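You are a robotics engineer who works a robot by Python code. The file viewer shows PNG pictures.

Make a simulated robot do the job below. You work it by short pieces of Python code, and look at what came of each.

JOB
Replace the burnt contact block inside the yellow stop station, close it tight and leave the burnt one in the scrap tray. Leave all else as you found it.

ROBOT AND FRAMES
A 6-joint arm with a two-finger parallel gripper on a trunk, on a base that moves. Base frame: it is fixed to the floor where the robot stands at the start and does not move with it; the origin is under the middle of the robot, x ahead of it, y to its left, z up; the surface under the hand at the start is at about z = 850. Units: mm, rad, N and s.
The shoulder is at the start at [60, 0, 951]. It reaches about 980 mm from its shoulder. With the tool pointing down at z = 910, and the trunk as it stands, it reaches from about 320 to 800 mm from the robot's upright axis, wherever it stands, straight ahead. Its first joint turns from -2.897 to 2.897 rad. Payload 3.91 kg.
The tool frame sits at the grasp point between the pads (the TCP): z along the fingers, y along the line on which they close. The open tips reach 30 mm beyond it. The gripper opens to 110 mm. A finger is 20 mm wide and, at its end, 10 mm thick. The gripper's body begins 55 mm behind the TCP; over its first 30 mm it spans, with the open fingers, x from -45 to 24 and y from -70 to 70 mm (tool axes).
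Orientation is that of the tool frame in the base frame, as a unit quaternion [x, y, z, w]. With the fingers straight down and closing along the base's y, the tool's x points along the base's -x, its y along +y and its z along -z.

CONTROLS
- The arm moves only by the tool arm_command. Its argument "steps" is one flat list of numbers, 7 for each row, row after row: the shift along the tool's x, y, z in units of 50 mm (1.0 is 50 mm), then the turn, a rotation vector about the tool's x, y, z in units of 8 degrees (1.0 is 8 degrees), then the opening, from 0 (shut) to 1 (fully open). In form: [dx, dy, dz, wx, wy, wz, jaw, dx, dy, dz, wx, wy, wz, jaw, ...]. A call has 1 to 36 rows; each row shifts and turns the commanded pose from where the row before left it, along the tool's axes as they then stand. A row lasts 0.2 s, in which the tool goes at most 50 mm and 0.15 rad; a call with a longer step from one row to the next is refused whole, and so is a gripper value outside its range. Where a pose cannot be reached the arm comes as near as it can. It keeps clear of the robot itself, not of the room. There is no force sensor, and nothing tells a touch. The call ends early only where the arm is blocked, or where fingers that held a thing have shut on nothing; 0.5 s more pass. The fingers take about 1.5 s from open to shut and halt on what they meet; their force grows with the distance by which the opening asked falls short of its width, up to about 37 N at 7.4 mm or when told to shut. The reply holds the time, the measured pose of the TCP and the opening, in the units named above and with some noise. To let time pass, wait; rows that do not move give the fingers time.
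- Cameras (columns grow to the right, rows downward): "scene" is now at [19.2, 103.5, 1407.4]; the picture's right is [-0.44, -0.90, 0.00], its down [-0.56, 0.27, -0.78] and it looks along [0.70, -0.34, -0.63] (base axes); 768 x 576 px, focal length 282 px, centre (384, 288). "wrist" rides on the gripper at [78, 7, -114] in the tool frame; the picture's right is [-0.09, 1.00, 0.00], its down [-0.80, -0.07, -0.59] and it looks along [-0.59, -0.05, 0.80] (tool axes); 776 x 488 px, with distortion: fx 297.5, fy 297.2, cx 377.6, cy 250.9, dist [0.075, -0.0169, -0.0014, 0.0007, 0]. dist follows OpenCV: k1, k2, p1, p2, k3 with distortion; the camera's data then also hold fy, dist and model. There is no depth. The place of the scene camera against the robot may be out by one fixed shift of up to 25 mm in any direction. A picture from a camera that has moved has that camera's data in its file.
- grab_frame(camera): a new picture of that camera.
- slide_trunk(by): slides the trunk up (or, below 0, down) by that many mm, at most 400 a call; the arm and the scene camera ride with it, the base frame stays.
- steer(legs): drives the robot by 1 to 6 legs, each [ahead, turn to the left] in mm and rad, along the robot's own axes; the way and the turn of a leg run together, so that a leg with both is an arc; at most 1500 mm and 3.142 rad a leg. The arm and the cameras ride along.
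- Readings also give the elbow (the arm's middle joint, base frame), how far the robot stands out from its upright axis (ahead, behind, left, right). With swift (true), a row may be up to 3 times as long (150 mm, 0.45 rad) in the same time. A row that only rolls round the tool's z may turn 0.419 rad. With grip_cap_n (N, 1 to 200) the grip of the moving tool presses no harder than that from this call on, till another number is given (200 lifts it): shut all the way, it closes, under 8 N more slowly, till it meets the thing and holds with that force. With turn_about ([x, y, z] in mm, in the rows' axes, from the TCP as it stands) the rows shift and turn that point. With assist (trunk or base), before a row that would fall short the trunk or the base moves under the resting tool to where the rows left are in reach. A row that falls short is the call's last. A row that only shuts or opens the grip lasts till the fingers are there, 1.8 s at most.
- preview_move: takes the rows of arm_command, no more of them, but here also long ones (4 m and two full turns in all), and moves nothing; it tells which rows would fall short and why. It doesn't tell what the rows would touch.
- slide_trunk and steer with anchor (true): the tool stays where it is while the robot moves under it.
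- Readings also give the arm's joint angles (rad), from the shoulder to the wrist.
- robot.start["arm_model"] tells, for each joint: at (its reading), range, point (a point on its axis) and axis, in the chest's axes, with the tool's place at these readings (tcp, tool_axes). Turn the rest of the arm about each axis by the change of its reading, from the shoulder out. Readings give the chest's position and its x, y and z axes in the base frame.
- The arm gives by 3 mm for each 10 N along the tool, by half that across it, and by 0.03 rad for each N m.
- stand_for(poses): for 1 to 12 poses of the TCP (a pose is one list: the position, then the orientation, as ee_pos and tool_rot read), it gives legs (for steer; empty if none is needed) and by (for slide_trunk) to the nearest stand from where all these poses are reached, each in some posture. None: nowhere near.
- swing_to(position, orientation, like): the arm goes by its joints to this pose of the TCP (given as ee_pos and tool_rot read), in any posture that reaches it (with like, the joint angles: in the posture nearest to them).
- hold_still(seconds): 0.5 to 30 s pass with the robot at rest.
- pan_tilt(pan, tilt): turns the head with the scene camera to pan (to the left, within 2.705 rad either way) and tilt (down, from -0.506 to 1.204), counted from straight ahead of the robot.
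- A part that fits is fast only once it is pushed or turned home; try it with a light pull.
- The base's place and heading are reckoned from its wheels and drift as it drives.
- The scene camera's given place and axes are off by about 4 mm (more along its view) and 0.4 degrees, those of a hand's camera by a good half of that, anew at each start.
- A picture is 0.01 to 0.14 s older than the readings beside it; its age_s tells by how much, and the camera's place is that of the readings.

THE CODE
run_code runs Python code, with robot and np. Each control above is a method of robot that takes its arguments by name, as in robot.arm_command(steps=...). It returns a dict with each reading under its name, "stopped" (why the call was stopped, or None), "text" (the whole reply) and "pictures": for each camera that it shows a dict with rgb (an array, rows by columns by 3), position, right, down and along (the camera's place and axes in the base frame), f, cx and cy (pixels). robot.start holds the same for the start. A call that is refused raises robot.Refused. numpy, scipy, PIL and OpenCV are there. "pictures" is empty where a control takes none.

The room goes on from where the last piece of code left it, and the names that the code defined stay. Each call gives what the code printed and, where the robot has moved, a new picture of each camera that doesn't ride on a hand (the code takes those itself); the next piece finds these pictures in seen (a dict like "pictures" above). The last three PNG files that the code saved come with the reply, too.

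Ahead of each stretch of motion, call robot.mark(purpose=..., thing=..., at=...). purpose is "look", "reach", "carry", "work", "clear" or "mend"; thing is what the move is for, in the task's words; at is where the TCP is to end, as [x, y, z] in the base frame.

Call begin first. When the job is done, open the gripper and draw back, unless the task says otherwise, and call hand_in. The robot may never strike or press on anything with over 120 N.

Request:
begin()

```text
The code runs in /workdir/runs/start0.
clock: 0.0
ee_pos: [418.5, -91.2, 1041.7]
tool_rot: [0.0, 1.0, 0.0, 0.0]
finger_gap: 110.4
joint angles: [0.248, -0.059, 0.0, 2.019, 0.0, 1.182, -0.248]
elbow: [75.5, -6.6, 1349.9]
trunk travel left (down, up): [-376.0, 234.0]
robot x, y, heading: [1.0, 3.1, -0.001]
stands out: [468.0, 260.0, 263.0, 263.0]
chest position: [-0.0, -0.2, 951.4]
chest axes: [[1.0, 0.0, 0.0], [0.0, 1.0, 0.0], [0.0, 0.0, 1.0]]
head pan, tilt: [-0.454, 0.675]
at 0 s; pictures: scene
```

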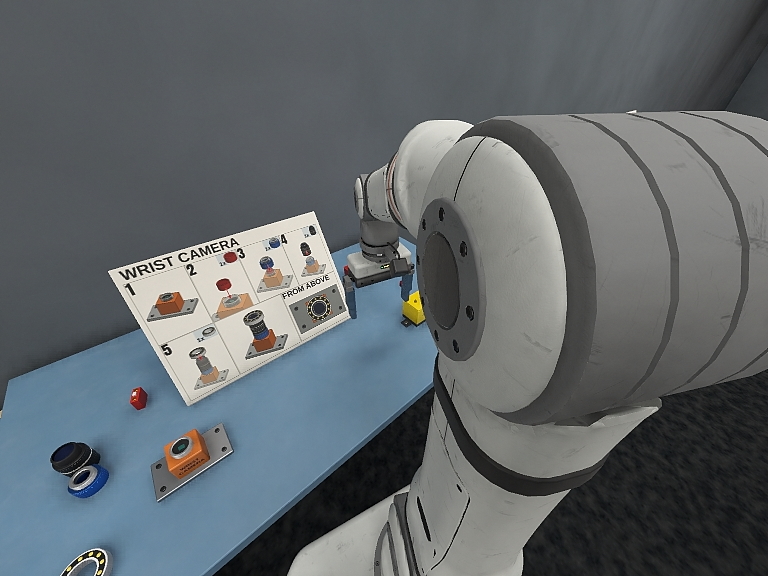

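```python
from PIL import Image
import json
print({k:v for k,v in robot.start.items() if k not in('pictures',)})
def save(p,name,scale=1,crop=None):
    im=Image.fromarray(np.asarray(p['rgb']).astype(np.uint8))
    if crop: im=im.crop(crop)
    if scale!=1: im=im.resize((int(im.width*scale),int(im.height*scale)),Image.LANCZOS)
    im.save(name)
w=robot.grab_frame(camera='wrist')
print(w['text'])
pw=w['pictures']['wrist']
print({k:v for k,v in pw.items() if k!='rgb'})
save(pw,'w.png',2)
ps=robot.start['pictures']['scene']
print({k:v for k,v in ps.items() if k!='rgb'})
save(ps,'s.png',3,(80,180,480,480))
```

```text
{'stopped': None, 'text': 'clock: 0.0\nee_pos: [418.5, -91.2, 1041.7]\ntool_rot: [0.0, 1.0, 0.0, 0.0]\nfinger_gap: 110.4\njoint angles: [0.248, -0.059, 0.0, 2.019, 0.0, 1.182, -0.248]\nelbow: [75.5, -6.6, 1349.9]\ntrunk travel left (down, up): [-376.0, 234.0]\nrobot x, y, heading: [1.0, 3.1, -0.001]\nstands out: [468.0, 260.0, 263.0, 263.0]\nchest position: [-0.0, -0.2, 951.4]\nchest axes: [[1.0, 0.0, 0.0], [0.0, 1.0, 0.0], [0.0, 0.0, 1.0]]\nhead pan, tilt: [-0.454, 0.675]', 'clock': 0.0, 'ee_pos': [418.5, -91.2, 1041.7], 'tool_rot': [0.0, 1.0, 0.0, 0.0], 'finger_gap': 110.4, 'joint angles': [0.248, -0.059, 0.0, 2.019, 0.0, 1.182, -0.248], 'elbow': [75.5, -6.6, 1349.9], 'trunk travel left (down, up)': [-376.0, 234.0], 'robot x, y, heading': [1.0, 3.1, -0.001], 'stands out': [468.0, 260.0, 263.0, 263.0], 'chest position': [-0.0, -0.2, 951.4], 'chest axes': [[1.0, 0.0, 0.0], [0.0, 1.0, 0.0], [0.0, 0.0, 1.0]], 'head pan, tilt': [-0.454, 0.675], 'arm_model': {'at': [0.24853, -0.05847, 0.0, 2.01882, 0.0, 1.18124, -0.24836], 'range': [[-2.86234, 2.86234], [-1.46608, 2.05949], [0.0, 0.0], [0.03491, 2.56563], [-2.86234, 2.86234], [-2.00713, 2.00713], [-3.00197, 3.00197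]], 'point': [[60.0, 0.0, -159.8], [60.0, 0.0, 0.2], [53.1, 1.7, 120.0], [73.8, -3.6, 401.7], [193.9, -34.0, 391.7], [419.5, -91.2, 296.2], [419.5, -91.3, 226.2]], 'axis': [[0.0, 0.0, -1.0], [0.2459, 0.9693, 0.0], [0.0, 0.0, 0.0], [0.2459, 0.9693, 0.0], [0.8967, -0.2275, -0.3797], [0.2459, 0.9693, 0.0], [0.0, -0.0001, -1.0]], 'slides': [False, False, False, False, False, False, False], 'tcp': [419.5, -91.3, 91.2], 'tool_axes': [[-1.0, 0.0, 0.0], [0.0, 1.0, -0.0001], [0.0, -0.0001, -1.0]]}}
taken
{'position': array([ 342.5,  -85.8, 1155.2]), 'right': array([ 8.690e-02,  9.962e-01, -2.000e-04]), 'down': array([ 0.8005, -0.0697,  0.5952]), 'along': array([ 0.5929, -0.0519, -0.8035]), 'f': 297.5, 'cx': 377.6, 'cy': 250.9, 'fy': 297.2, 'dist': array([ 0.075 , -0.0169, -0.0014,  0.0007,  0.    ]), 'model': 'radial', 'age_s': 0.024}
{'position': array([  19.2,  103.5, 1407.4]), 'right': array([-0.4379, -0.899 ,  0.    ]), 'down': array([-0.5621,  0.2737, -0.7805]), 'along': array([ 0.7017, -0.3418, -0.6252]), 'f': 281.6, 'cx': 384.0, 'cy': 288.0, 'age_s': 0.034}
at 0 s; pictures: w.png, s.png
```

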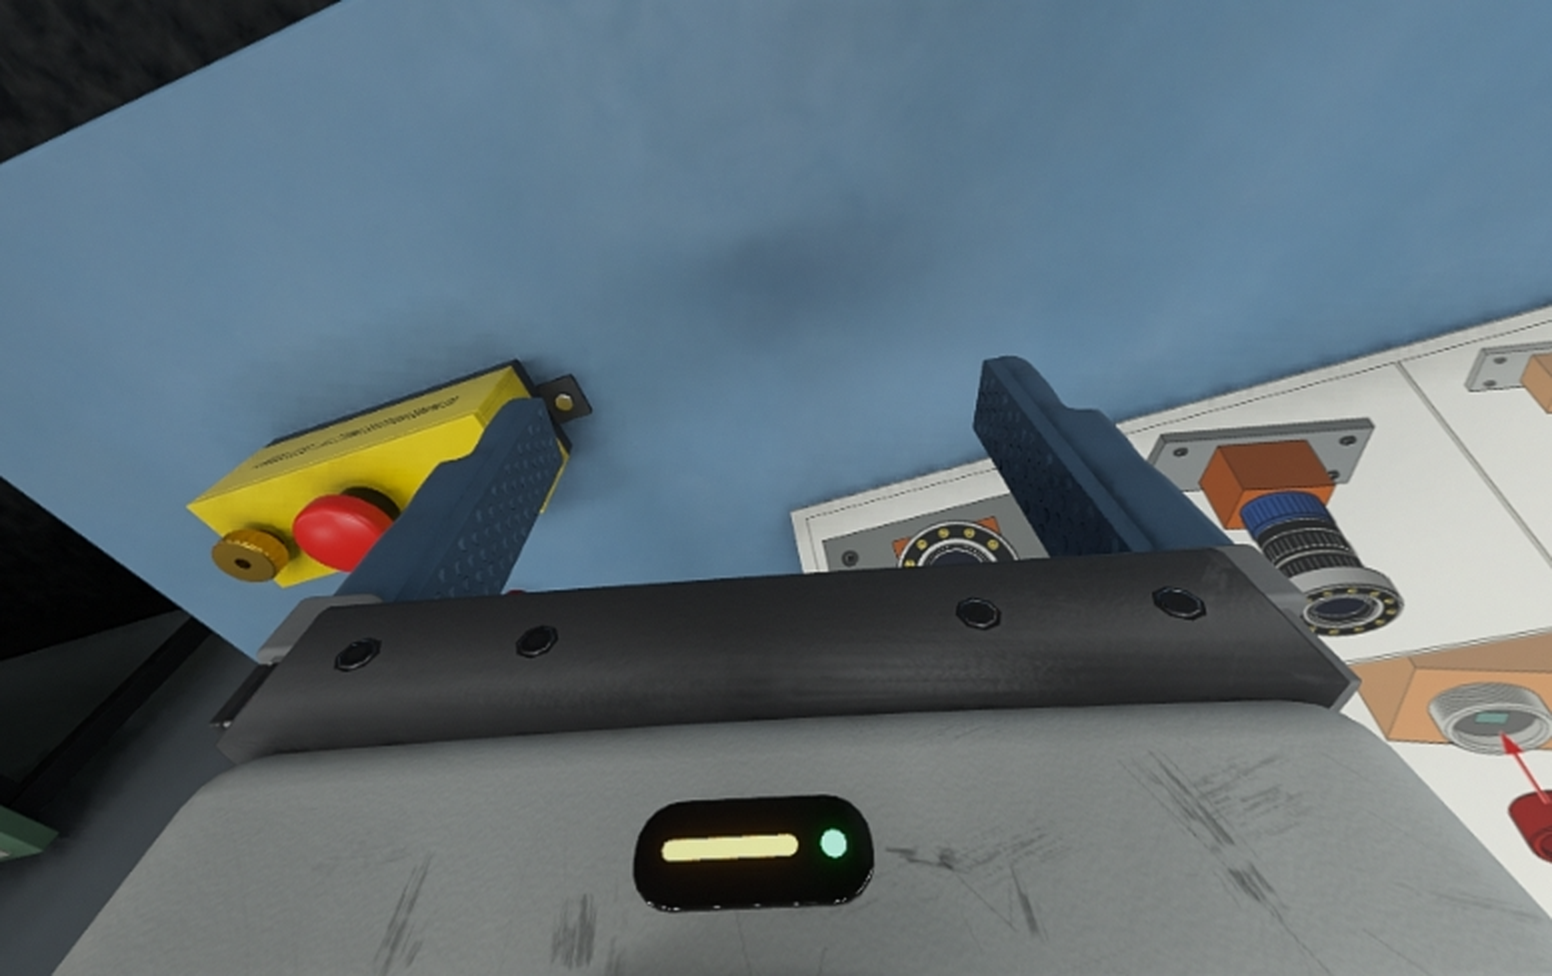

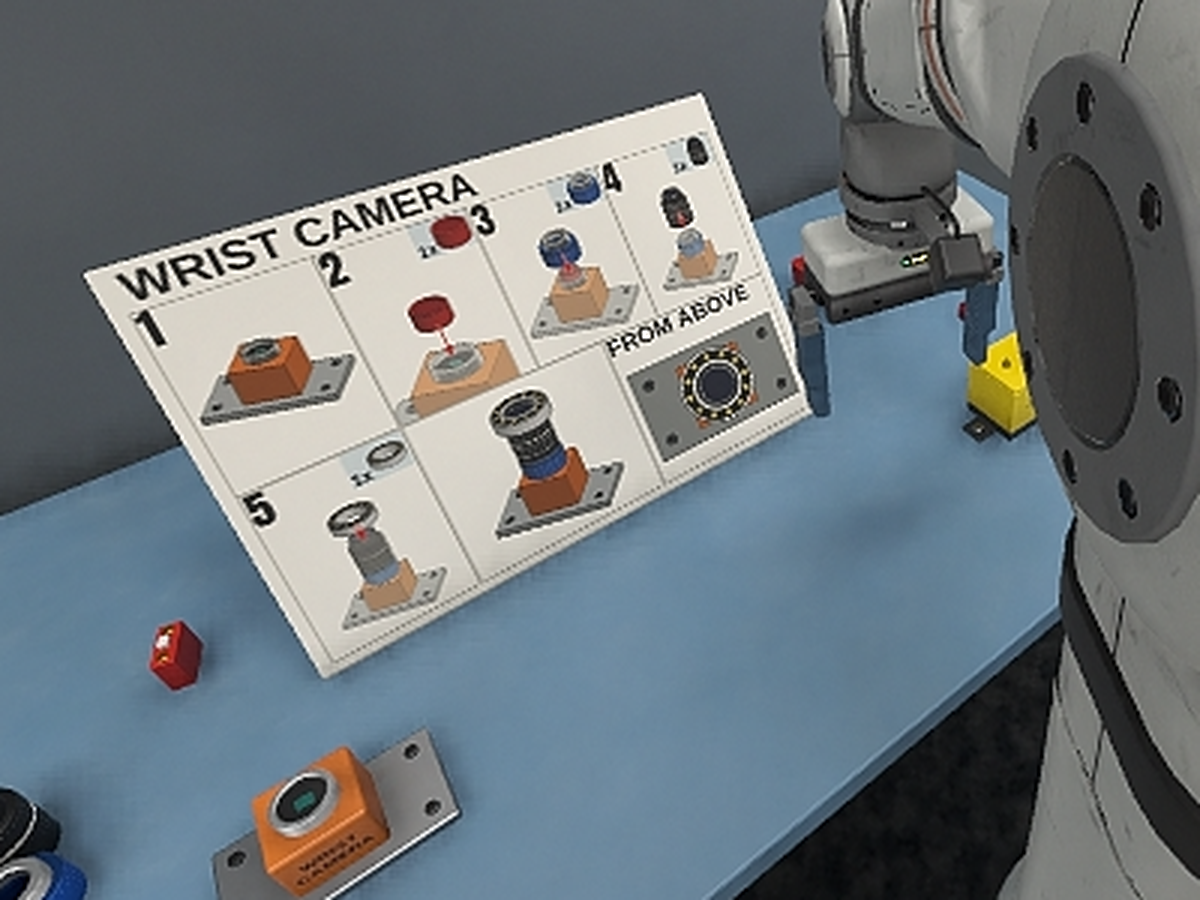

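```python
import cv2
from scipy.spatial.transform import Rotation as Rot
def ray(p,u,v):
    if 'dist' in p and p.get('dist') is not None:
        K=np.array([[p['f'],0,p['cx']],[0,p['fy'],p['cy']],[0,0,1.]])
        xy=cv2.undistortPointsIter(np.array([[[u,v]]],float),K,np.array(p['dist'],float),None,None,(3,100,1e-9))[0,0]
    else: xy=[(u-p['cx'])/p['f'],(v-p['cy'])/p['f']]
    d=xy[0]*np.array(p['right'])+xy[1]*np.array(p['down'])+np.array(p['along'])
    return np.array(p['position'],float),d/np.linalg.norm(d)
def onz(p,u,v,z=850):
    o,d=ray(p,u,v); return o+d*(z-o[2])/d[2]
def proj(p,X):
    X=np.atleast_2d(np.array(X,float))-p['position']
    c=np.stack([X@p['right'],X@p['down'],X@p['along']],1)
    if 'dist' in p and p.get('dist') is not None:
        K=np.array([[p['f'],0,p['cx']],[0,p['fy'],p['cy']],[0,0,1.]])
        return cv2.projectPoints(c,np.zeros(3),np.zeros(3),K,np.array(p['dist'],float))[0][:,0]
    return np.stack([p['cx']+p['f']*c[:,0]/c[:,2],p['cy']+p['f']*c[:,1]/c[:,2]],1)
def tri(obs):
    A=np.zeros((3,3));b=np.zeros(3);rs=[]
    for p,u,v in obs:
        o,d=ray(p,u,v);M=np.eye(3)-np.outer(d,d);A+=M;b+=M@o;rs.append((o,M))
    X=np.linalg.solve(A,b)
    return X,[round(float(np.linalg.norm(M@(X-o))),2) for o,M in rs]
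np.set_printoptions(precision=2,suppress=True)
pw0=pw; ps0=ps
for n,(u,v) in dict(ear=(282,201),edge1=(0,81),edge2=(170,0),edge3=(0,238),edge4=(128,331),board=(396,256)).items(): print(n,onz(pw,u,v))
for n,(u,v) in dict(ear=(406,323),edge1=(210,575),edge2=(432,381),far=(9,379),far2=(400,237),red=(139,403),cam=(192,462),board=(189,405),board2=(350,318)).items(): print(n,onz(ps,u,v))
robot.mark(purpose='look',thing='scrap tray and spare contact block',at=[418.5,-91.2,1041.7])
r=robot.pan_tilt(pan=0.6,tilt=0.7); print(r['text'])
save(r['pictures']['scene'],'a.png',1.5) if r['pictures'] else None
ps1=r['pictures'].get('scene')
```

```text
ear [ 488.69 -206.73  850.  ]
edge1 [ 360.98 -410.54  850.  ]
edge2 [ 318.69 -241.76  850.  ]
edge3 [ 511.97 -540.55  850.  ]
edge4 [ 686.06 -495.74  850.  ]
board [577.95 -82.53 850.  ]
ear [ 480.45 -188.25  850.  ]
edge1 [175.9  296.79 850.  ]
edge2 [ 297.86 -151.95  850.  ]
far [720.03 703.08 850.  ]
far2 [ 916.19 -406.21  850.  ]
red [522.98 429.53 850.  ]
cam [347.84 325.09 850.  ]
board [472.05 335.06 850.  ]
board2 [565.85 -57.1  850.  ]
clock: 1.7
ee_pos: [418.4, -91.2, 1041.7]
tool_rot: [0.0, 1.0, 0.0, 0.0]
finger_gap: 110.4
joint angles: [0.248, -0.059, 0.0, 2.019, 0.0, 1.182, -0.248]
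elbow: [75.5, -6.6, 1349.9]
trunk travel left (down, up): [-376.0, 234.0]
robot x, y, heading: [1.0, 3.1, -0.001]
stands out: [468.0, 260.0, 281.0, 263.0]
chest position: [-0.0, -0.2, 951.4]
chest axes: [[1.0, 0.0, 0.0], [0.0, 1.0, 0.0], [0.0, 0.0, 1.0]]
head pan, tilt: [0.6, 0.7]
at 2 s; pictures: scene
```

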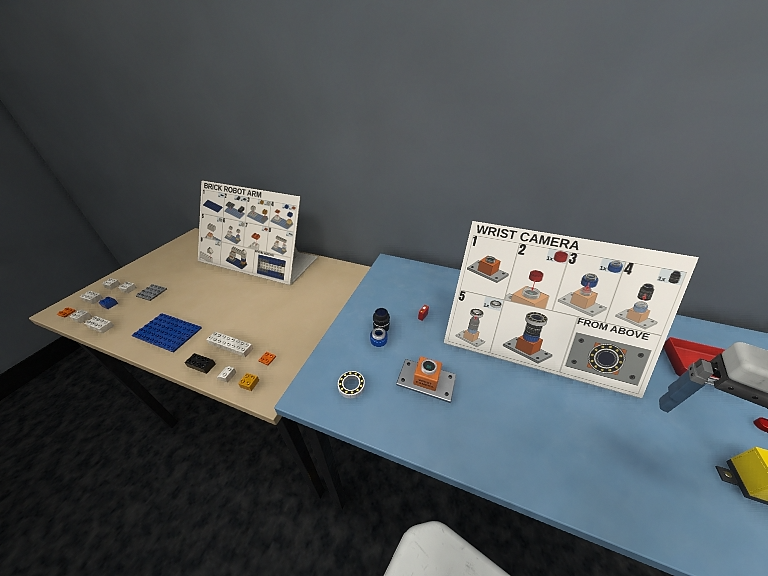

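```python
ps1=seen['scene']
print({k:v for k,v in ps1.items() if k!='rgb'})
save(ps1,'a.png',6,(630,310,768,510))
save(ps1,'b.png',6,(320,280,480,420))
save(ps0,'c.png',12,(110,370,170,425))
for n,(u,v) in dict(ear=(726,474),red=(763,427),tray=(666,340),tray2=(677,372),red2=(423,316)).items(): print(n,onz(ps1,u,v))
```

```text
{'position': array([  10.2,  209.5, 1404.8]), 'right': array([ 0.57, -0.82,  0.  ]), 'down': array([-0.53, -0.36, -0.76]), 'along': array([ 0.63,  0.43, -0.64]), 'f': 281.6, 'cx': 384.0, 'cy': 288.0, 'age_s': 0.04}
ear [ 476.84 -181.24  850.  ]
red [ 623.64 -255.86  850.  ]
tray [ 786.47 -115.71  850.  ]
tray2 [ 684.79 -130.13  850.  ]
red2 [515.61 426.82 850.  ]
at 2 s; pictures: a.png, b.png, c.png
```

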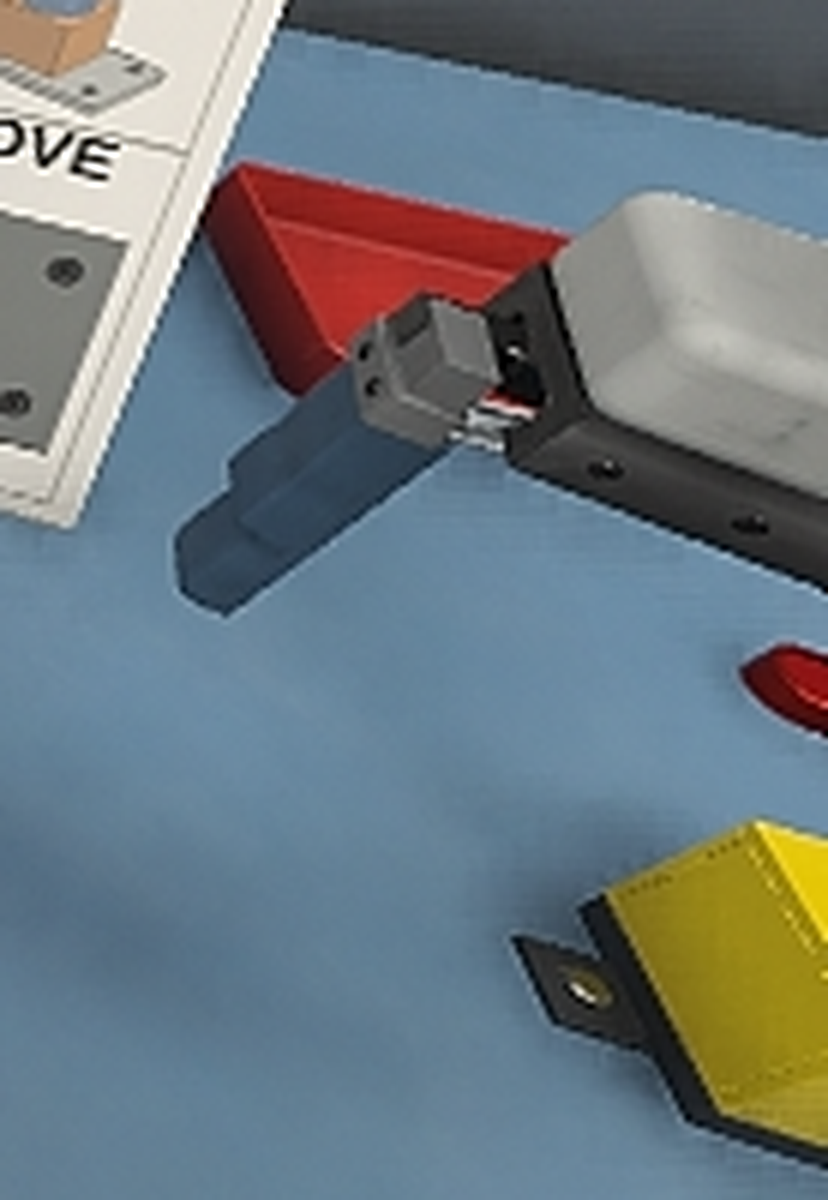

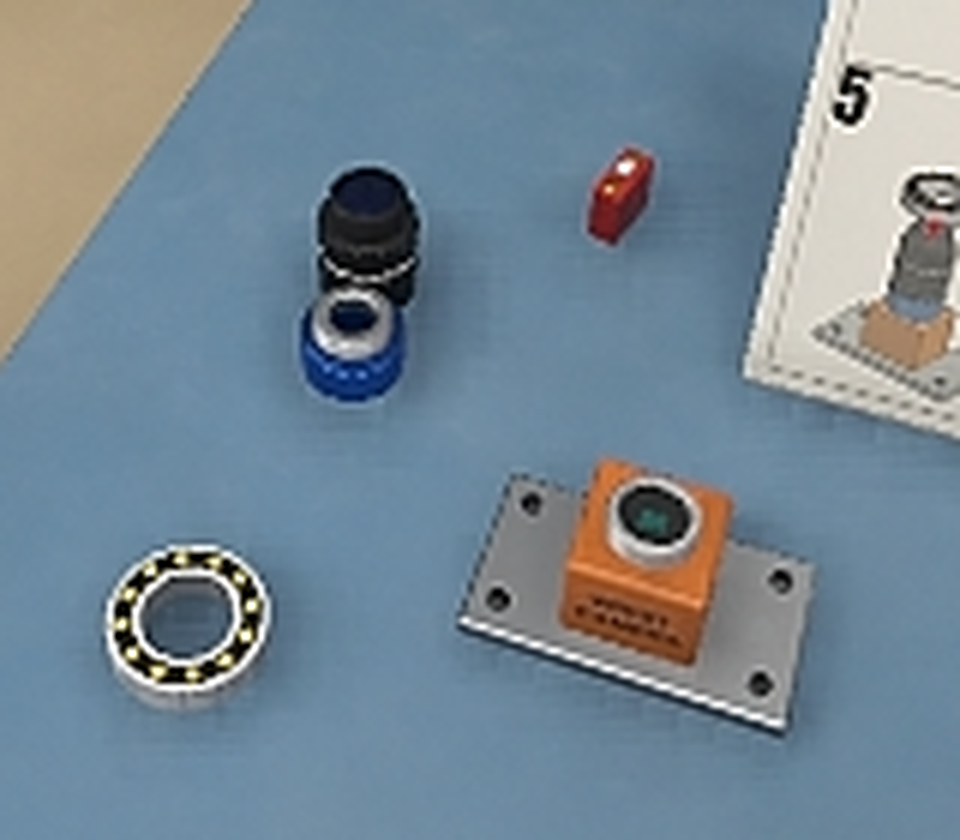

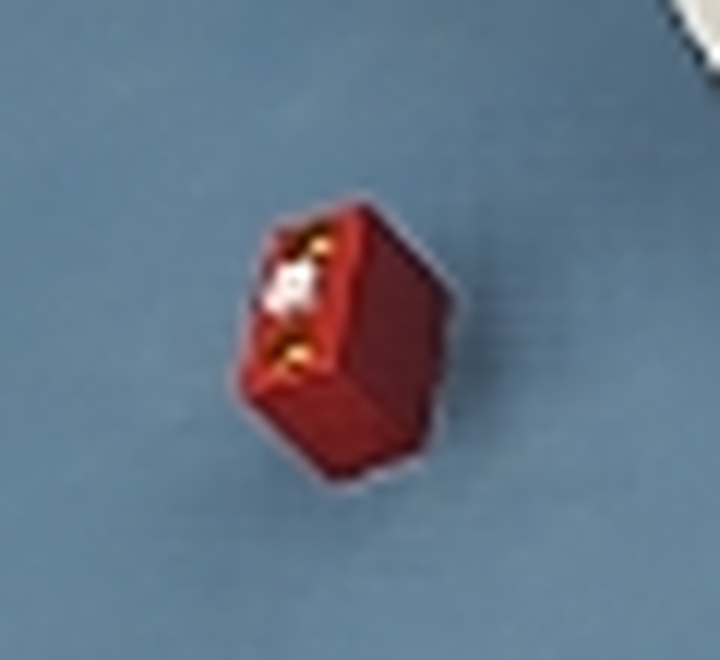

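```python
robot.mark(purpose='look',thing='yellow stop station',at=[418.5,-91.2,1041.7])
r=robot.pan_tilt(pan=0.2,tilt=0.7)
ps2=robot.grab_frame(camera='scene')['pictures']['scene']
print({k:v for k,v in ps2.items() if k!='rgb'})
save(ps2,'a.png',5,(470,230,720,430))
save(pw0,'b.png',5,(80,160,320,320))
```

```text
{'position': array([  26.5,  170.9, 1404.8]), 'right': array([ 0.2 , -0.98,  0.  ]), 'down': array([-0.63, -0.13, -0.76]), 'along': array([ 0.75,  0.15, -0.64]), 'f': 281.6, 'cx': 384.0, 'cy': 288.0, 'age_s': 0.048}
at 3 s; pictures: scene, a.png, b.png
```

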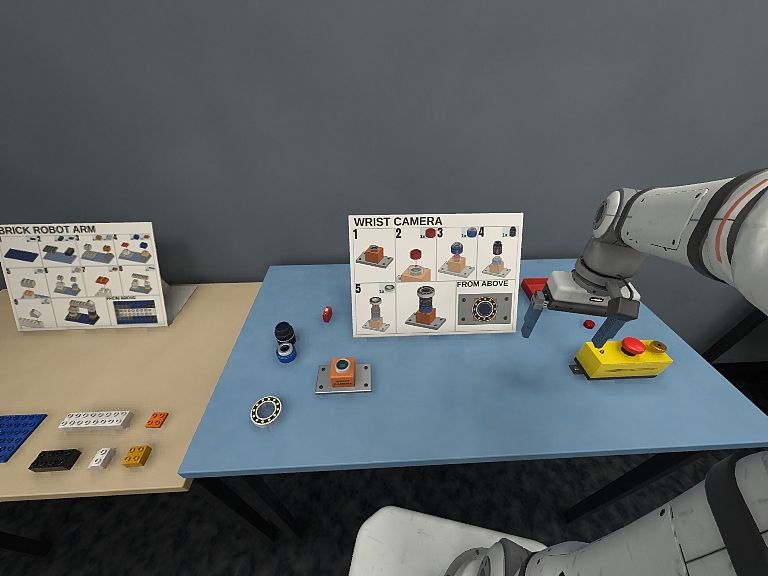

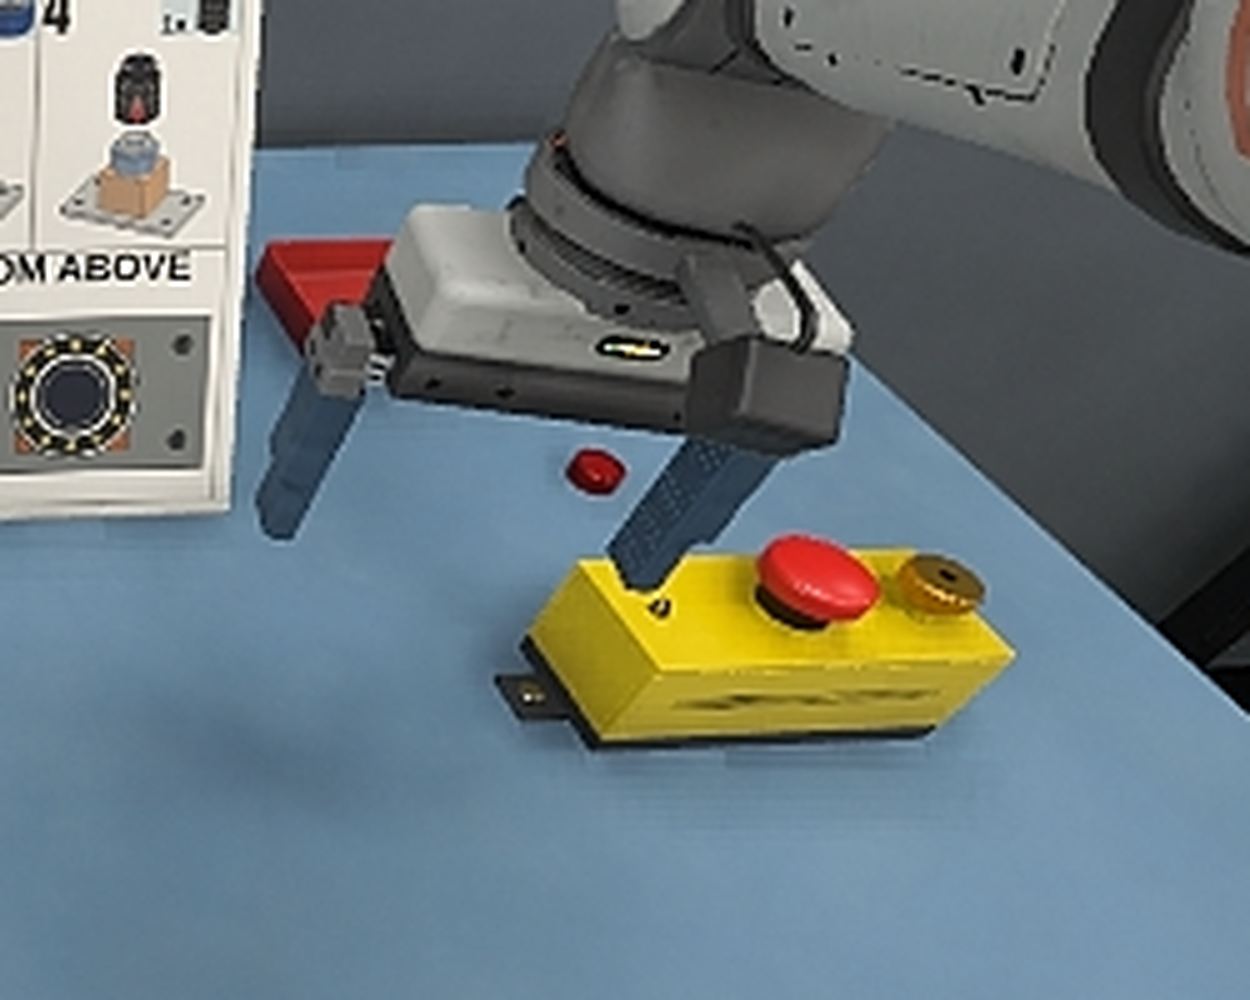

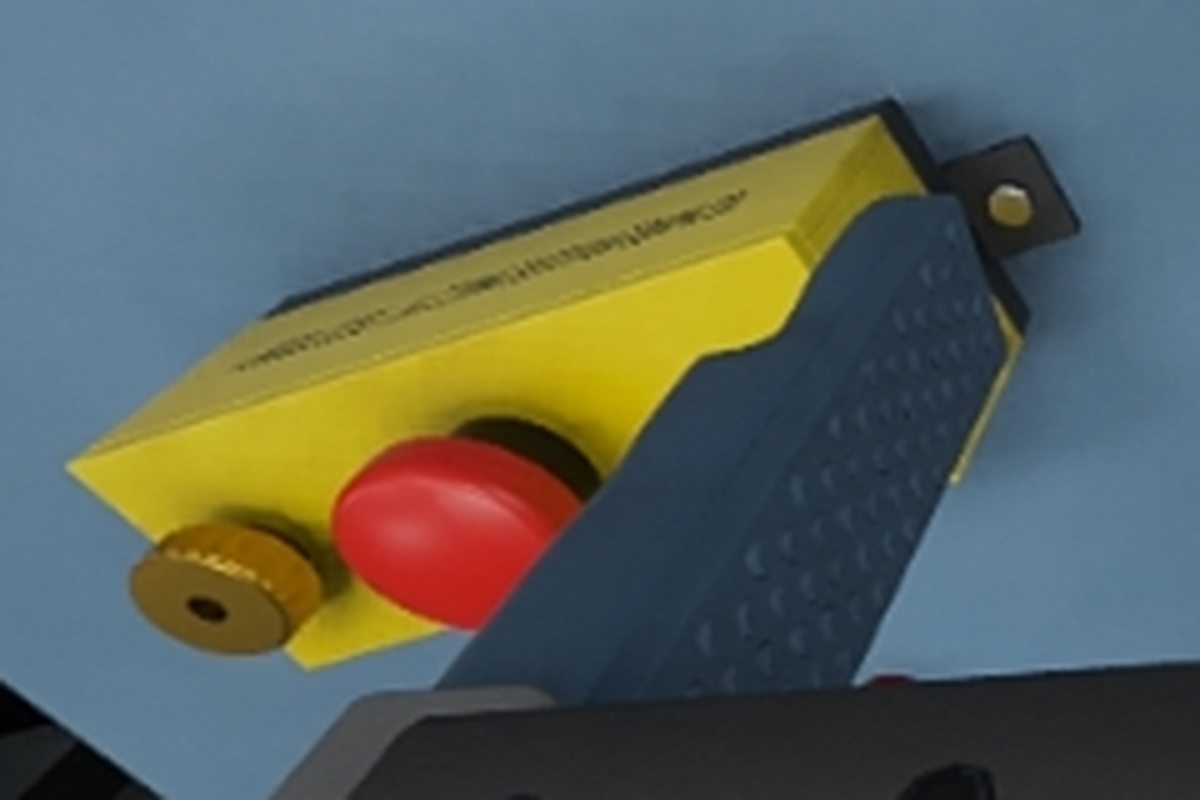

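```python
pts={'LF':((586.2,342.4),(271,257)),'LN':((602,364.6),(237,207)),'RN':((673.2,360.8),(93.4,253.2)),'RF':((652.4,340),(141.4,293.8)),'nut':((659.6,345),(121.4,281.6)),'bolt':((576.4,368.8),(282,201)),'baseLN':((470+592/5,230+749/5),(80+891/5,160+98/5)),'yelLN':((470+601/5,230+739/5),(80+878/5,160+115/5))}
for k,(a,b) in pts.items(): print(k,tri([(ps2,*a),(pw0,*b)]))
print('spare',tri([(ps0,110+292/12,370+287/12),(ps1,320+627/6,280+165/6)]))
for n,(u,v) in dict(c1=(179,473),c2=(767,443),c3=(270,266),spare=(327,320)).items(): print(n,onz(ps2,u,v))
print('board top L',tri([(ps0,108,271),(ps1,471,221),(ps2,348,215)]),'R',tri([(ps0,314,211),(ps1,698,257),(ps2,523,212)]))
save(ps2,'a.png',12,(560,325,685,390))
```

```text
LF (array([ 584.47, -251.58,  828.03]), [3.8, 3.8])
LN (array([ 485.47, -241.04,  868.3 ]), [7.52, 7.52])
RN (array([ 482.09, -343.01,  929.64]), [9.39, 9.39])
RF (array([ 517.6 , -311.68,  946.38]), [9.4, 9.4])
nut (array([ 493.29, -307.07,  957.8 ]), [8.9, 8.9])
bolt (array([ 515.37, -221.41,  801.13]), [5.71, 5.71])
baseLN (array([ 479.57, -234.59,  812.93]), [7.37, 7.37])
yelLN (array([ 480.47, -235.56,  820.4 ]), [7.37, 7.37])
spare (array([542.47, 436.67, 857.67]), [1.72, 1.72])
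c1 [118.56 548.88 850.  ]
c2 [ 376.5  -480.95  850.  ]
c3 [708.5  701.04 850.  ]
spare [510.33 425.57 850.  ]
board top L (array([ 671.1 ,  396.52, 1080.59]), [2.95, 3.3, 0.47]) R (array([ 769.73,  -46.86, 1084.83]), [1.9, 2.18, 0.59])
at 3 s; pictures: a.png
```

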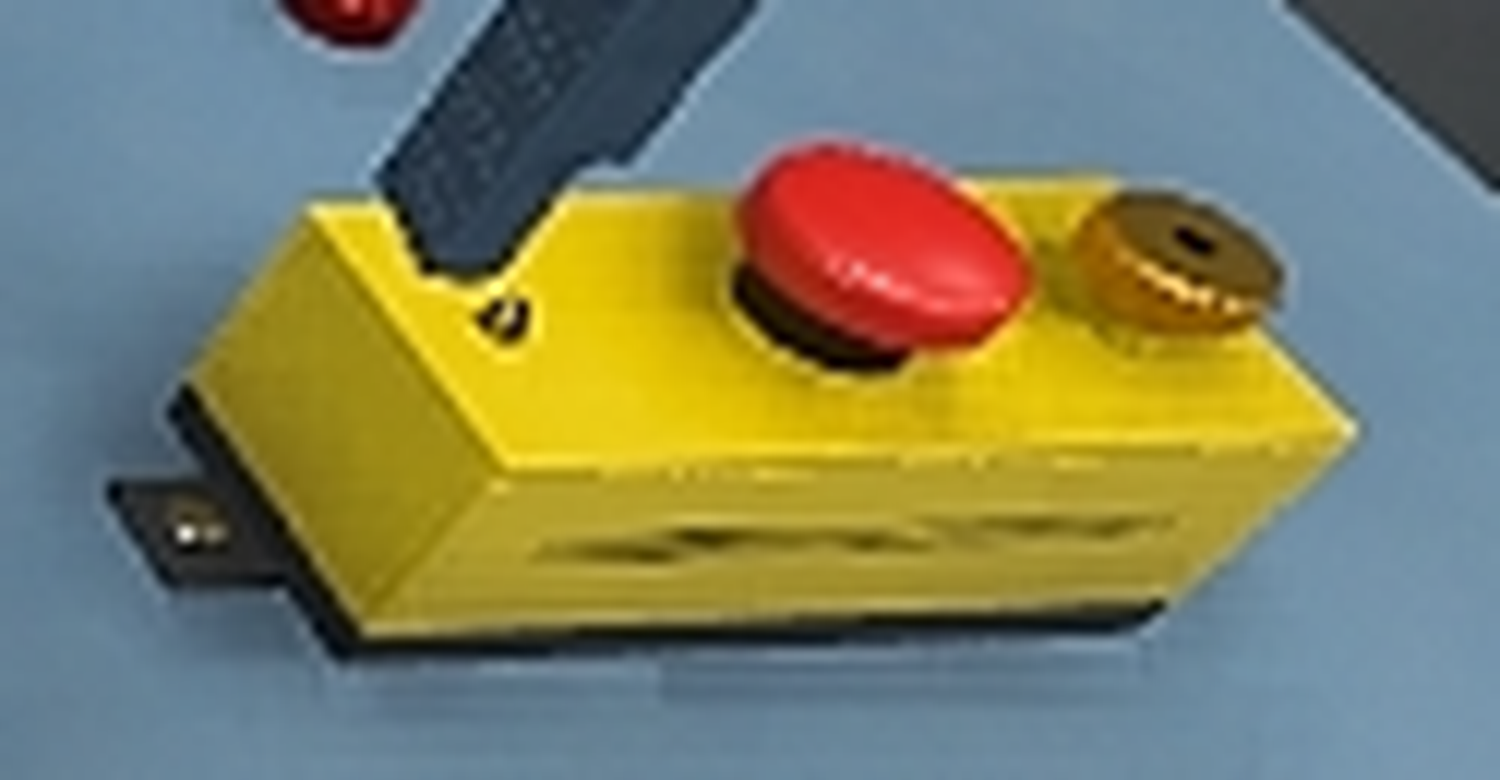

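```python
b=onz(pw0,80+891/5,160+98/5,850);print('baseLN',b)
print('baseLF',onz(pw0,80+1031/5,160+315/5,850),'baseRN',onz(pw0,80+285/5,160+298/5,850))
for z in (854,858):print('yelLN',onz(pw0,80+878/5,160+115/5,z))
for z in (900,910,920,930):
    print(z,[ (k,onz(pw0,*pts[k][1],z)[:2]) for k in('LN','RN','RF','LF')], onz(pw0,*pts['nut'][1],z+18))
print(proj(ps2,[[418.5,-91.2+60,1011.7],[418.5,-91.2-60,1011.7]]), (470+280/5,230+525/5),(470+638/5,230+572/5))
```

```text
baseLN [ 462.01 -224.65  850.  ]
baseLF [ 517.31 -209.94  850.  ] baseRN [ 499.75 -375.99  850.  ]
yelLN [ 463.95 -226.81  854.  ]
yelLN [ 462.34 -224.94  858.  ]
900 [('LN', array([ 467.69, -230.68])), ('RN', array([ 508.91, -392.7 ])), ('RF', array([ 568.75, -377.91])), ('LF', array([ 529.08, -217.17]))] [ 534.2  -367.17  918.  ]
910 [('LN', array([ 462.78, -225.  ])), ('RN', array([ 502.39, -380.67])), ('RF', array([ 559.88, -366.46])), ('LF', array([ 521.76, -212.03]))] [ 526.12 -355.31  928.  ]
920 [('LN', array([ 457.88, -219.32])), ('RN', array([ 495.87, -368.65])), ('RF', array([ 551.02, -355.02])), ('LF', array([ 514.45, -206.88]))] [ 518.04 -343.45  938.  ]
930 [('LN', array([ 452.97, -213.65])), ('RN', array([ 489.35, -356.62])), ('RF', array([ 542.15, -343.57])), ('LF', array([ 507.14, -201.73]))] [ 509.96 -331.59  948.  ]
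[[534.44 331.07]
 [606.41 341.32]] (526.0, 335.0) (597.6, 344.4)
at 3 s; pictures: none, as the robot has not moved
```

```python
from scipy.spatial.transform import Slerp
R0=Rot.from_quat([0,1,0,0])
def Ry(yaw): return Rot.from_euler('z',yaw)*R0
S={'p':np.array([418.5,-91.2,1041.7]),'yaw':0.0,'jaw':1.0}
def mkrows(wps,step=40,ang=0.14,st=None):
    st=dict(st or S);rows=[]
    for wp in wps:
        p=np.array(wp.get('p',st['p']),float);yaw=wp.get('yaw',st['yaw']);jaw=wp['gap']/110 if 'gap' in wp else st['jaw']
        d=np.linalg.norm(p-st['p']);a=abs(yaw-st['yaw'])
        n=max(1,int(np.ceil(d/wp.get('step',step)-1e-9)),int(np.ceil(a/wp.get('ang',ang)-1e-9)),wp.get('n',1))
        for i in range(n):
            y0=st['yaw']+(yaw-st['yaw'])*i/n
            dp=Ry(y0).inv().apply((p-st['p'])/n)
            j=jaw if wp.get('now') else st['jaw']+(jaw-st['jaw'])*(i+1)/n
            rows.append([*(dp/50),0,0,-(yaw-st['yaw'])/n/np.radians(8),float(np.clip(j,0,1))])
        st={'p':p,'yaw':yaw,'jaw':jaw}
    return rows,st
def yaw_of(r):
    R=Rot.from_quat(r['tool_rot']);x=-R.apply([1,0,0]);y=np.arctan2(x[1],x[0])
    q=r['joint angles'];ref=-(q[0]+q[6])+r['robot x, y, heading'][2]
    return y+2*np.pi*np.round((ref-y)/(2*np.pi))
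def rep(r):
    z=Rot.from_quat(r['tool_rot']).apply([0,0,1])
    print('t',r['clock'],'pos',r['ee_pos'],'err',np.array(r['ee_pos'])-S['p'],'yaw %.3f (cmd %.3f)'%(yaw_of(r),S['yaw']),'tilt',np.round(z[:2]*1000),'gap',r['finger_gap'],'q',r['joint angles'],'chest',r['chest position'][2],'stopped',r['stopped'])
def go(*wps,step=40,ang=0.14,**kw):
    global last
    rows,st=mkrows(wps,step,ang)
    for i in range(0,len(rows),36):
        r=robot.arm_command(steps=[float(x) for row in rows[i:i+36] for x in row],**kw)
        last=r
        if r['stopped']: print(r['text']);break
    S.update(st);rep(r);return r
def wrist(name=None,scale=2):
    p=robot.grab_frame(camera='wrist')['pictures']['wrist']
    if name: save(p,name,scale)
    return p
robot.mark(purpose='reach',thing='thumb nut of the stop station',at=[526,-355,1010])
r=go(dict(p=[505,-285,1045],yaw=-1.32))
print(r['text'],r['pictures'].keys())
w1=wrist('a.png')
```

```text
t 5.4 pos [505.2, -284.2, 1044.6] err [ 0.2  0.8 -0.4] yaw -1.321 (cmd -1.320) tilt [-4.  5.] gap 110.4 q [0.571, 0.328, 0.0, 1.527, 0.002, 1.293, 0.75] chest 951.4 stopped None
clock: 5.4
ee_pos: [505.2, -284.2, 1044.6]
tool_rot: [0.614, 0.79, 0.001, -0.003]
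finger_gap: 110.4
joint angles: [0.571, 0.328, 0.0, 1.527, 0.002, 1.293, 0.75]
elbow: [199.5, -89.2, 1316.6]
joints allow a turn about the tool's z of: [2.269, -3.665]
trunk travel left (down, up): [-376.0, 234.0]
robot x, y, heading: [1.0, 3.1, -0.001]
stands out: [577.0, 260.0, 263.0, 340.0]
chest position: [0.1, -0.3, 951.4]
chest axes: [[1.0, 0.0, -0.0001], [0.0, 1.0, 0.0001], [0.0001, -0.0001, 1.0]]
head pan, tilt: [0.199, 0.7] dict_keys([])
at 5 s; pictures: scene, a.png
```

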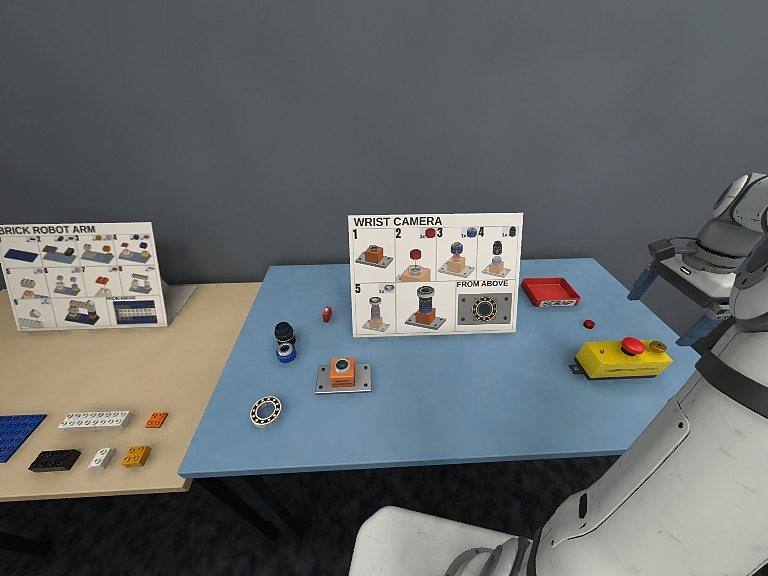

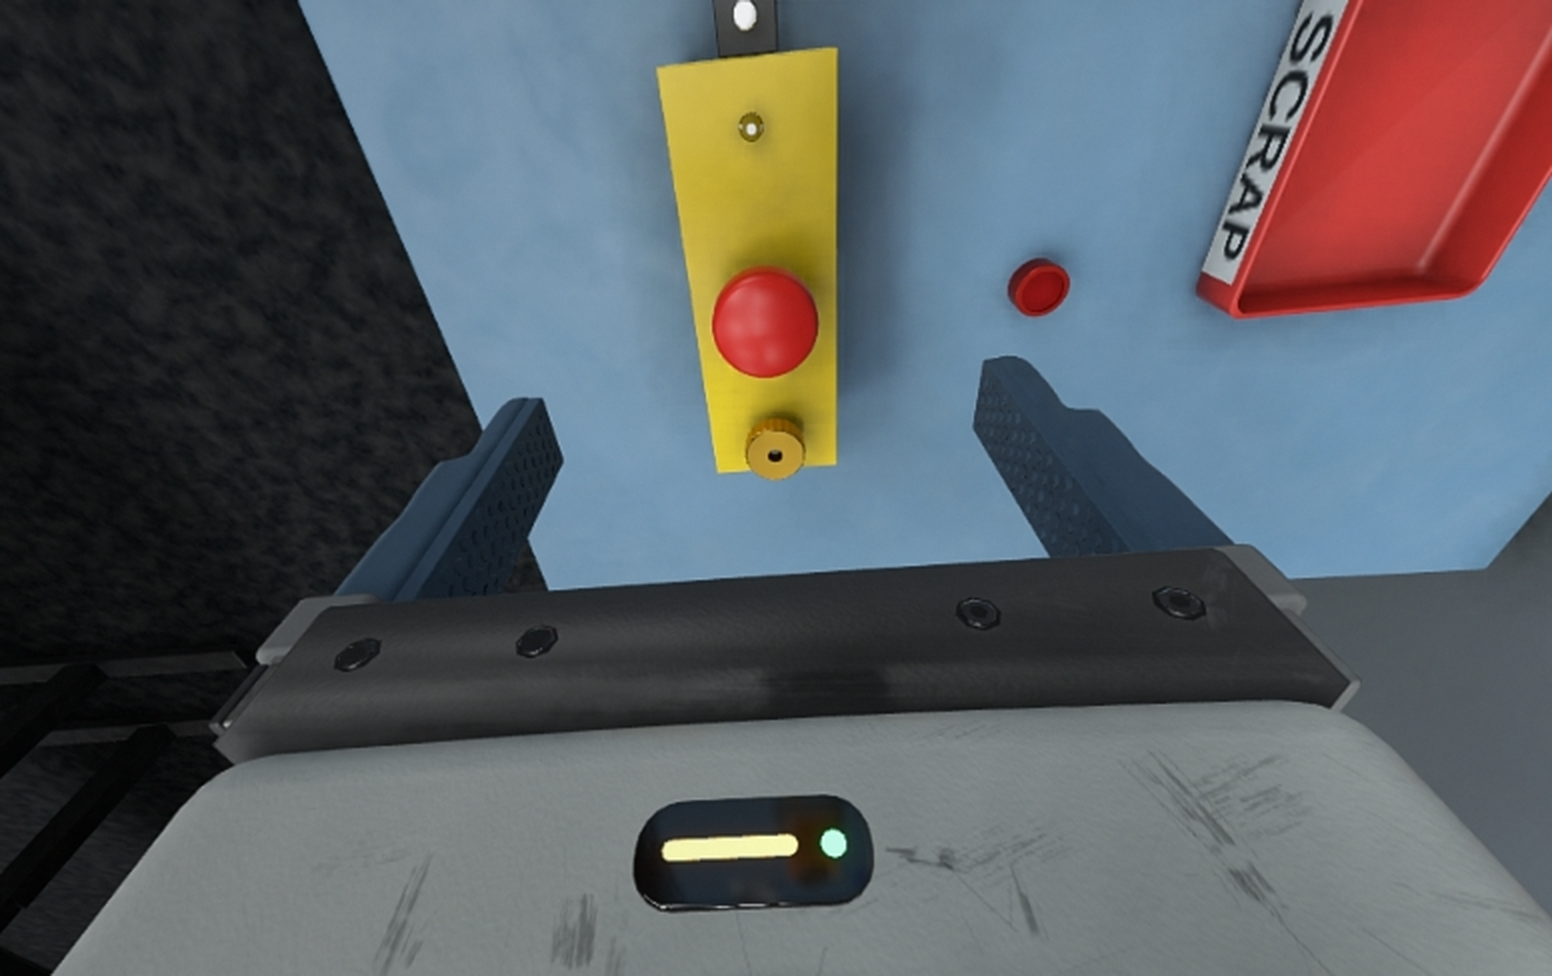

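```python
ps3=seen['scene']
save(w1,'b.png',5,(300,0,460,260))
o1={'LN':(328.3,34),'LF':(418.5,23.5),'RN':(359,236.5),'RF':(418,232),'nut':(387.5,228),'bolt':(372.3,7)}
for k in o1: print(k,tri([(w1,*o1[k]),(pw0,*pts[k][1])]))
r=go(dict(p=[524,-352,1005],yaw=-2.89,gap=60))
w2=wrist('a.png')
```

```text
LN (array([ 461.12, -220.95,  915.08]), [1.42, 1.42])
LF (array([ 516.85, -206.72,  918.18]), [1.52, 1.52])
RN (array([ 499.78, -373.16,  914.72]), [1.53, 1.53])
RF (array([ 554.99, -357.73,  916.19]), [1.58, 1.58])
nut (array([ 523.12, -348.31,  932.37]), [1.61, 1.61])
bolt (array([ 485.65, -201.98,  858.69]), [1.72, 1.72])
t 8.2 pos [526.1, -352.0, 1004.7] err [ 2.1  0.  -0.3] yaw -2.891 (cmd -2.890) tilt [-2.  4.] gap 60.3 q [0.646, 0.487, 0.0, 1.395, 0.0, 1.264, 2.243] chest 951.4 stopped None
at 8 s; pictures: scene, b.png, a.png
```

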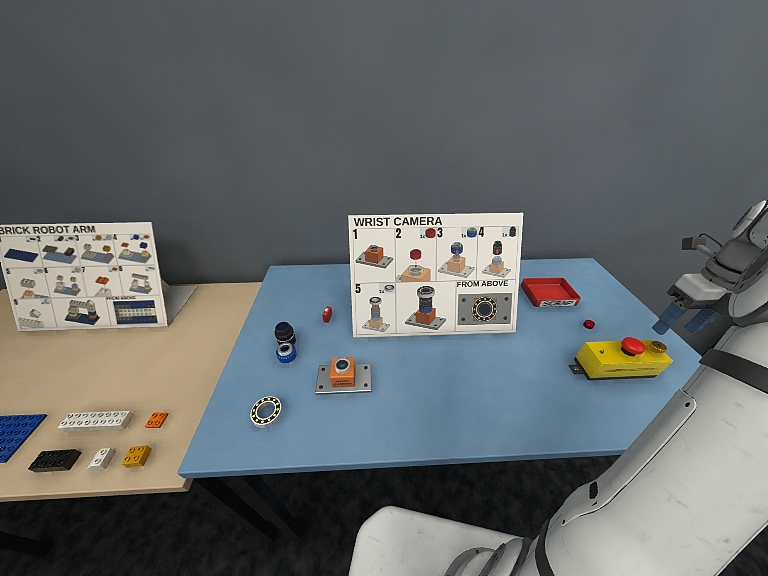

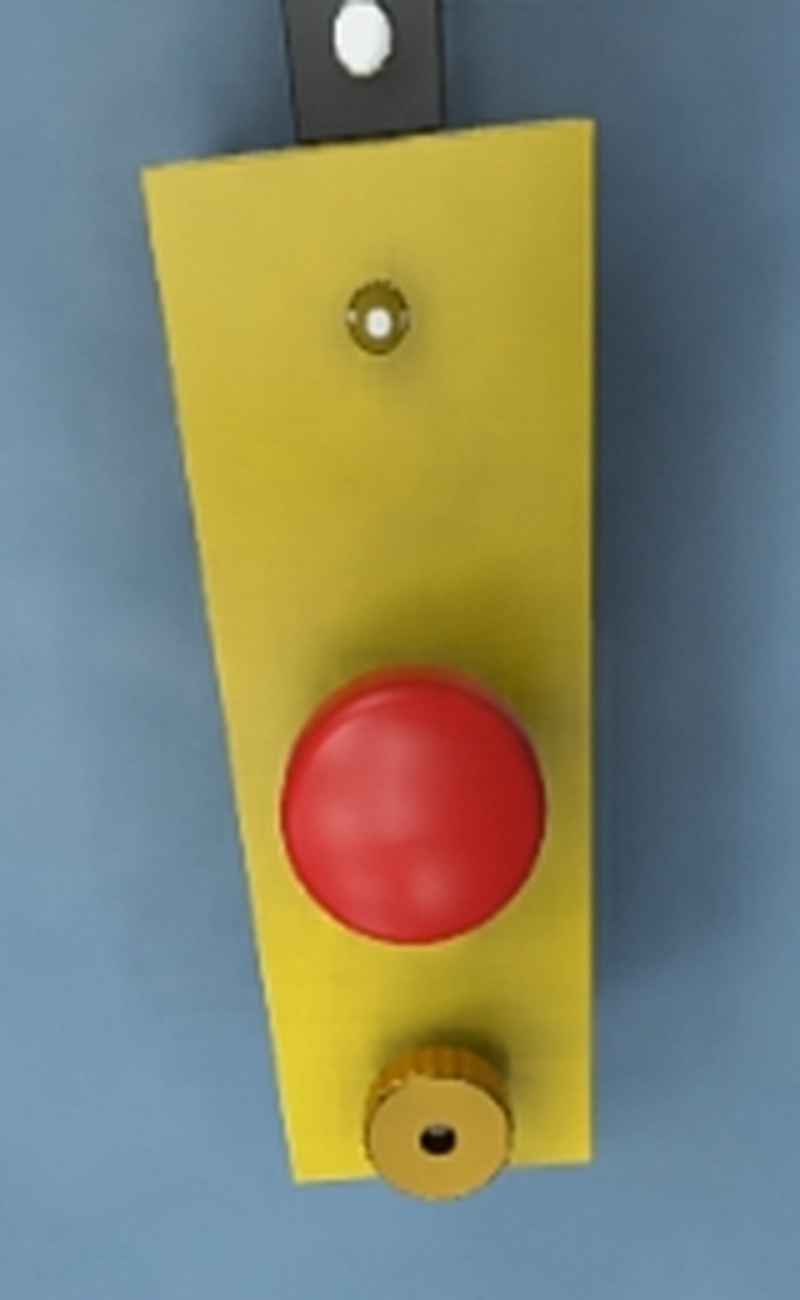

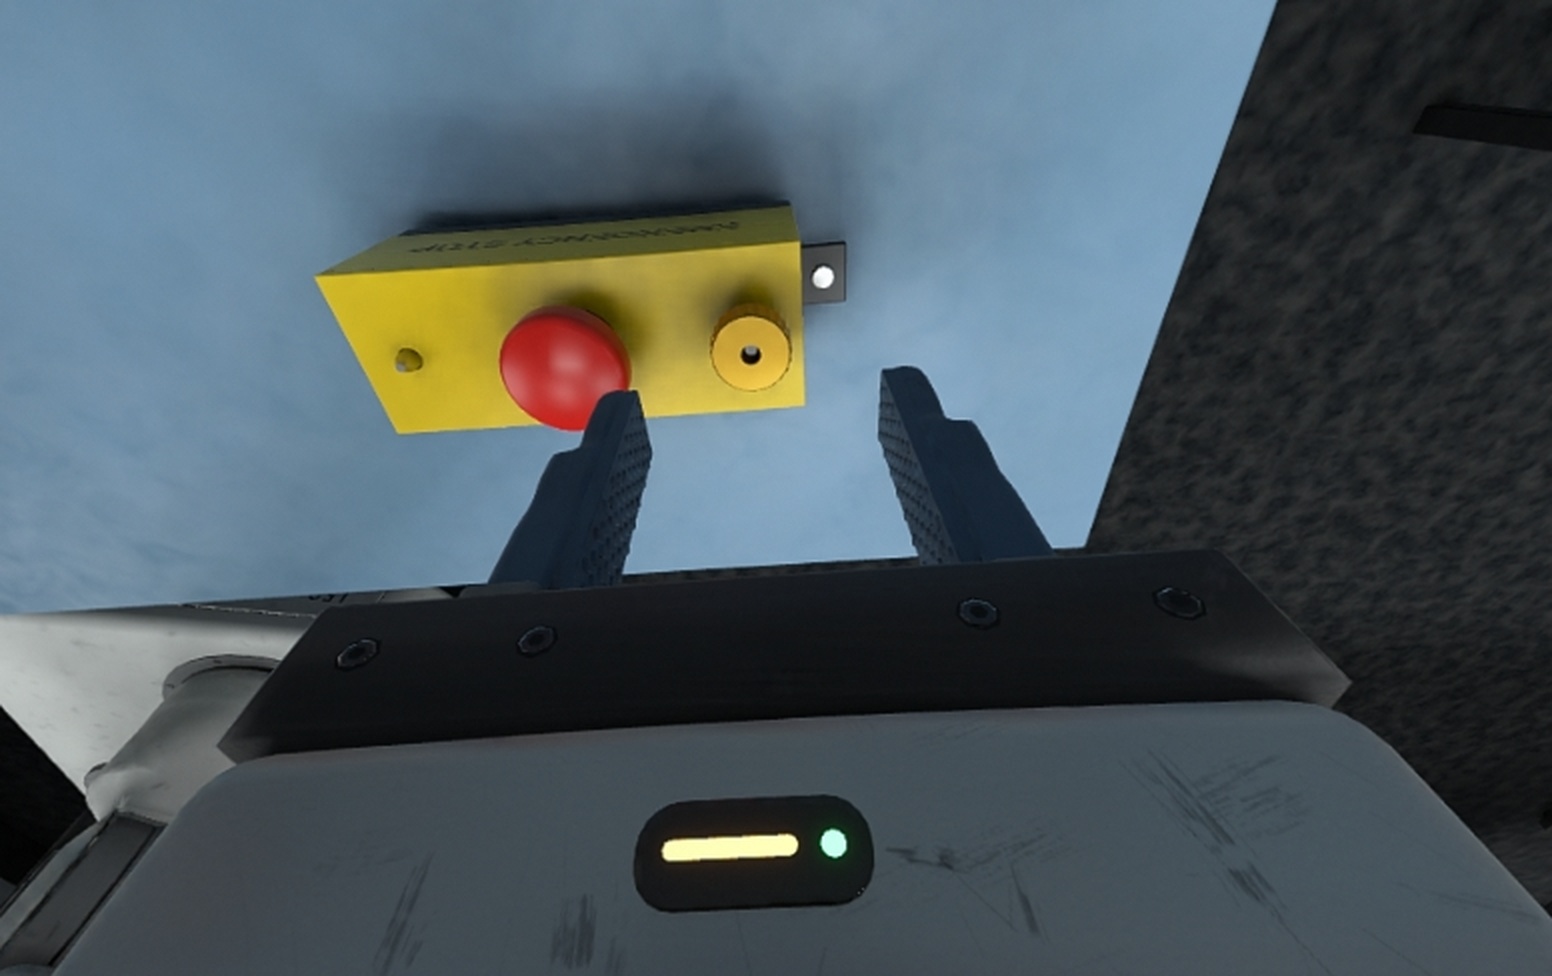

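```python
r2=r
save(w2,'a.png',5,(150,90,490,240))
save(w1,'b.png',5,(230,160,540,260))
print({k:v for k,v in w2.items() if k!='rgb'})
for p,pos,q in((pw0,[418.5,-91.2,1041.7],[0,1,0,0]),(w2,r2['ee_pos'],r2['tool_rot'])):
    Ri=Rot.from_quat(q).inv()
    with np.printoptions(precision=4): print(Ri.apply(p['position']-np.array(pos)),Ri.apply(p['right']),Ri.apply(p['down']),Ri.apply(p['along']))
```

```text
{'position': array([ 604.1, -339.9, 1117.9]), 'right': array([ 0.16, -0.99, -0.  ]), 'down': array([-0.79, -0.13,  0.6 ]), 'along': array([-0.59, -0.1 , -0.8 ]), 'f': 297.5, 'cx': 377.6, 'cy': 250.9, 'fy': 297.2, 'dist': array([ 0.07, -0.02, -0.  ,  0.  ,  0.  ]), 'model': 'radial', 'age_s': 0.031}
[  76.     5.4 -113.5] [-0.0869  0.9962  0.0002] [-0.8005 -0.0697 -0.5952] [-0.5929 -0.0519  0.8035]
[  78.3953    7.1503 -113.3477] [-0.0865  0.9962 -0.0037] [-0.8001 -0.0717 -0.5955] [-0.5936 -0.0487  0.8033]
at 8 s; pictures: a.png, b.png
```

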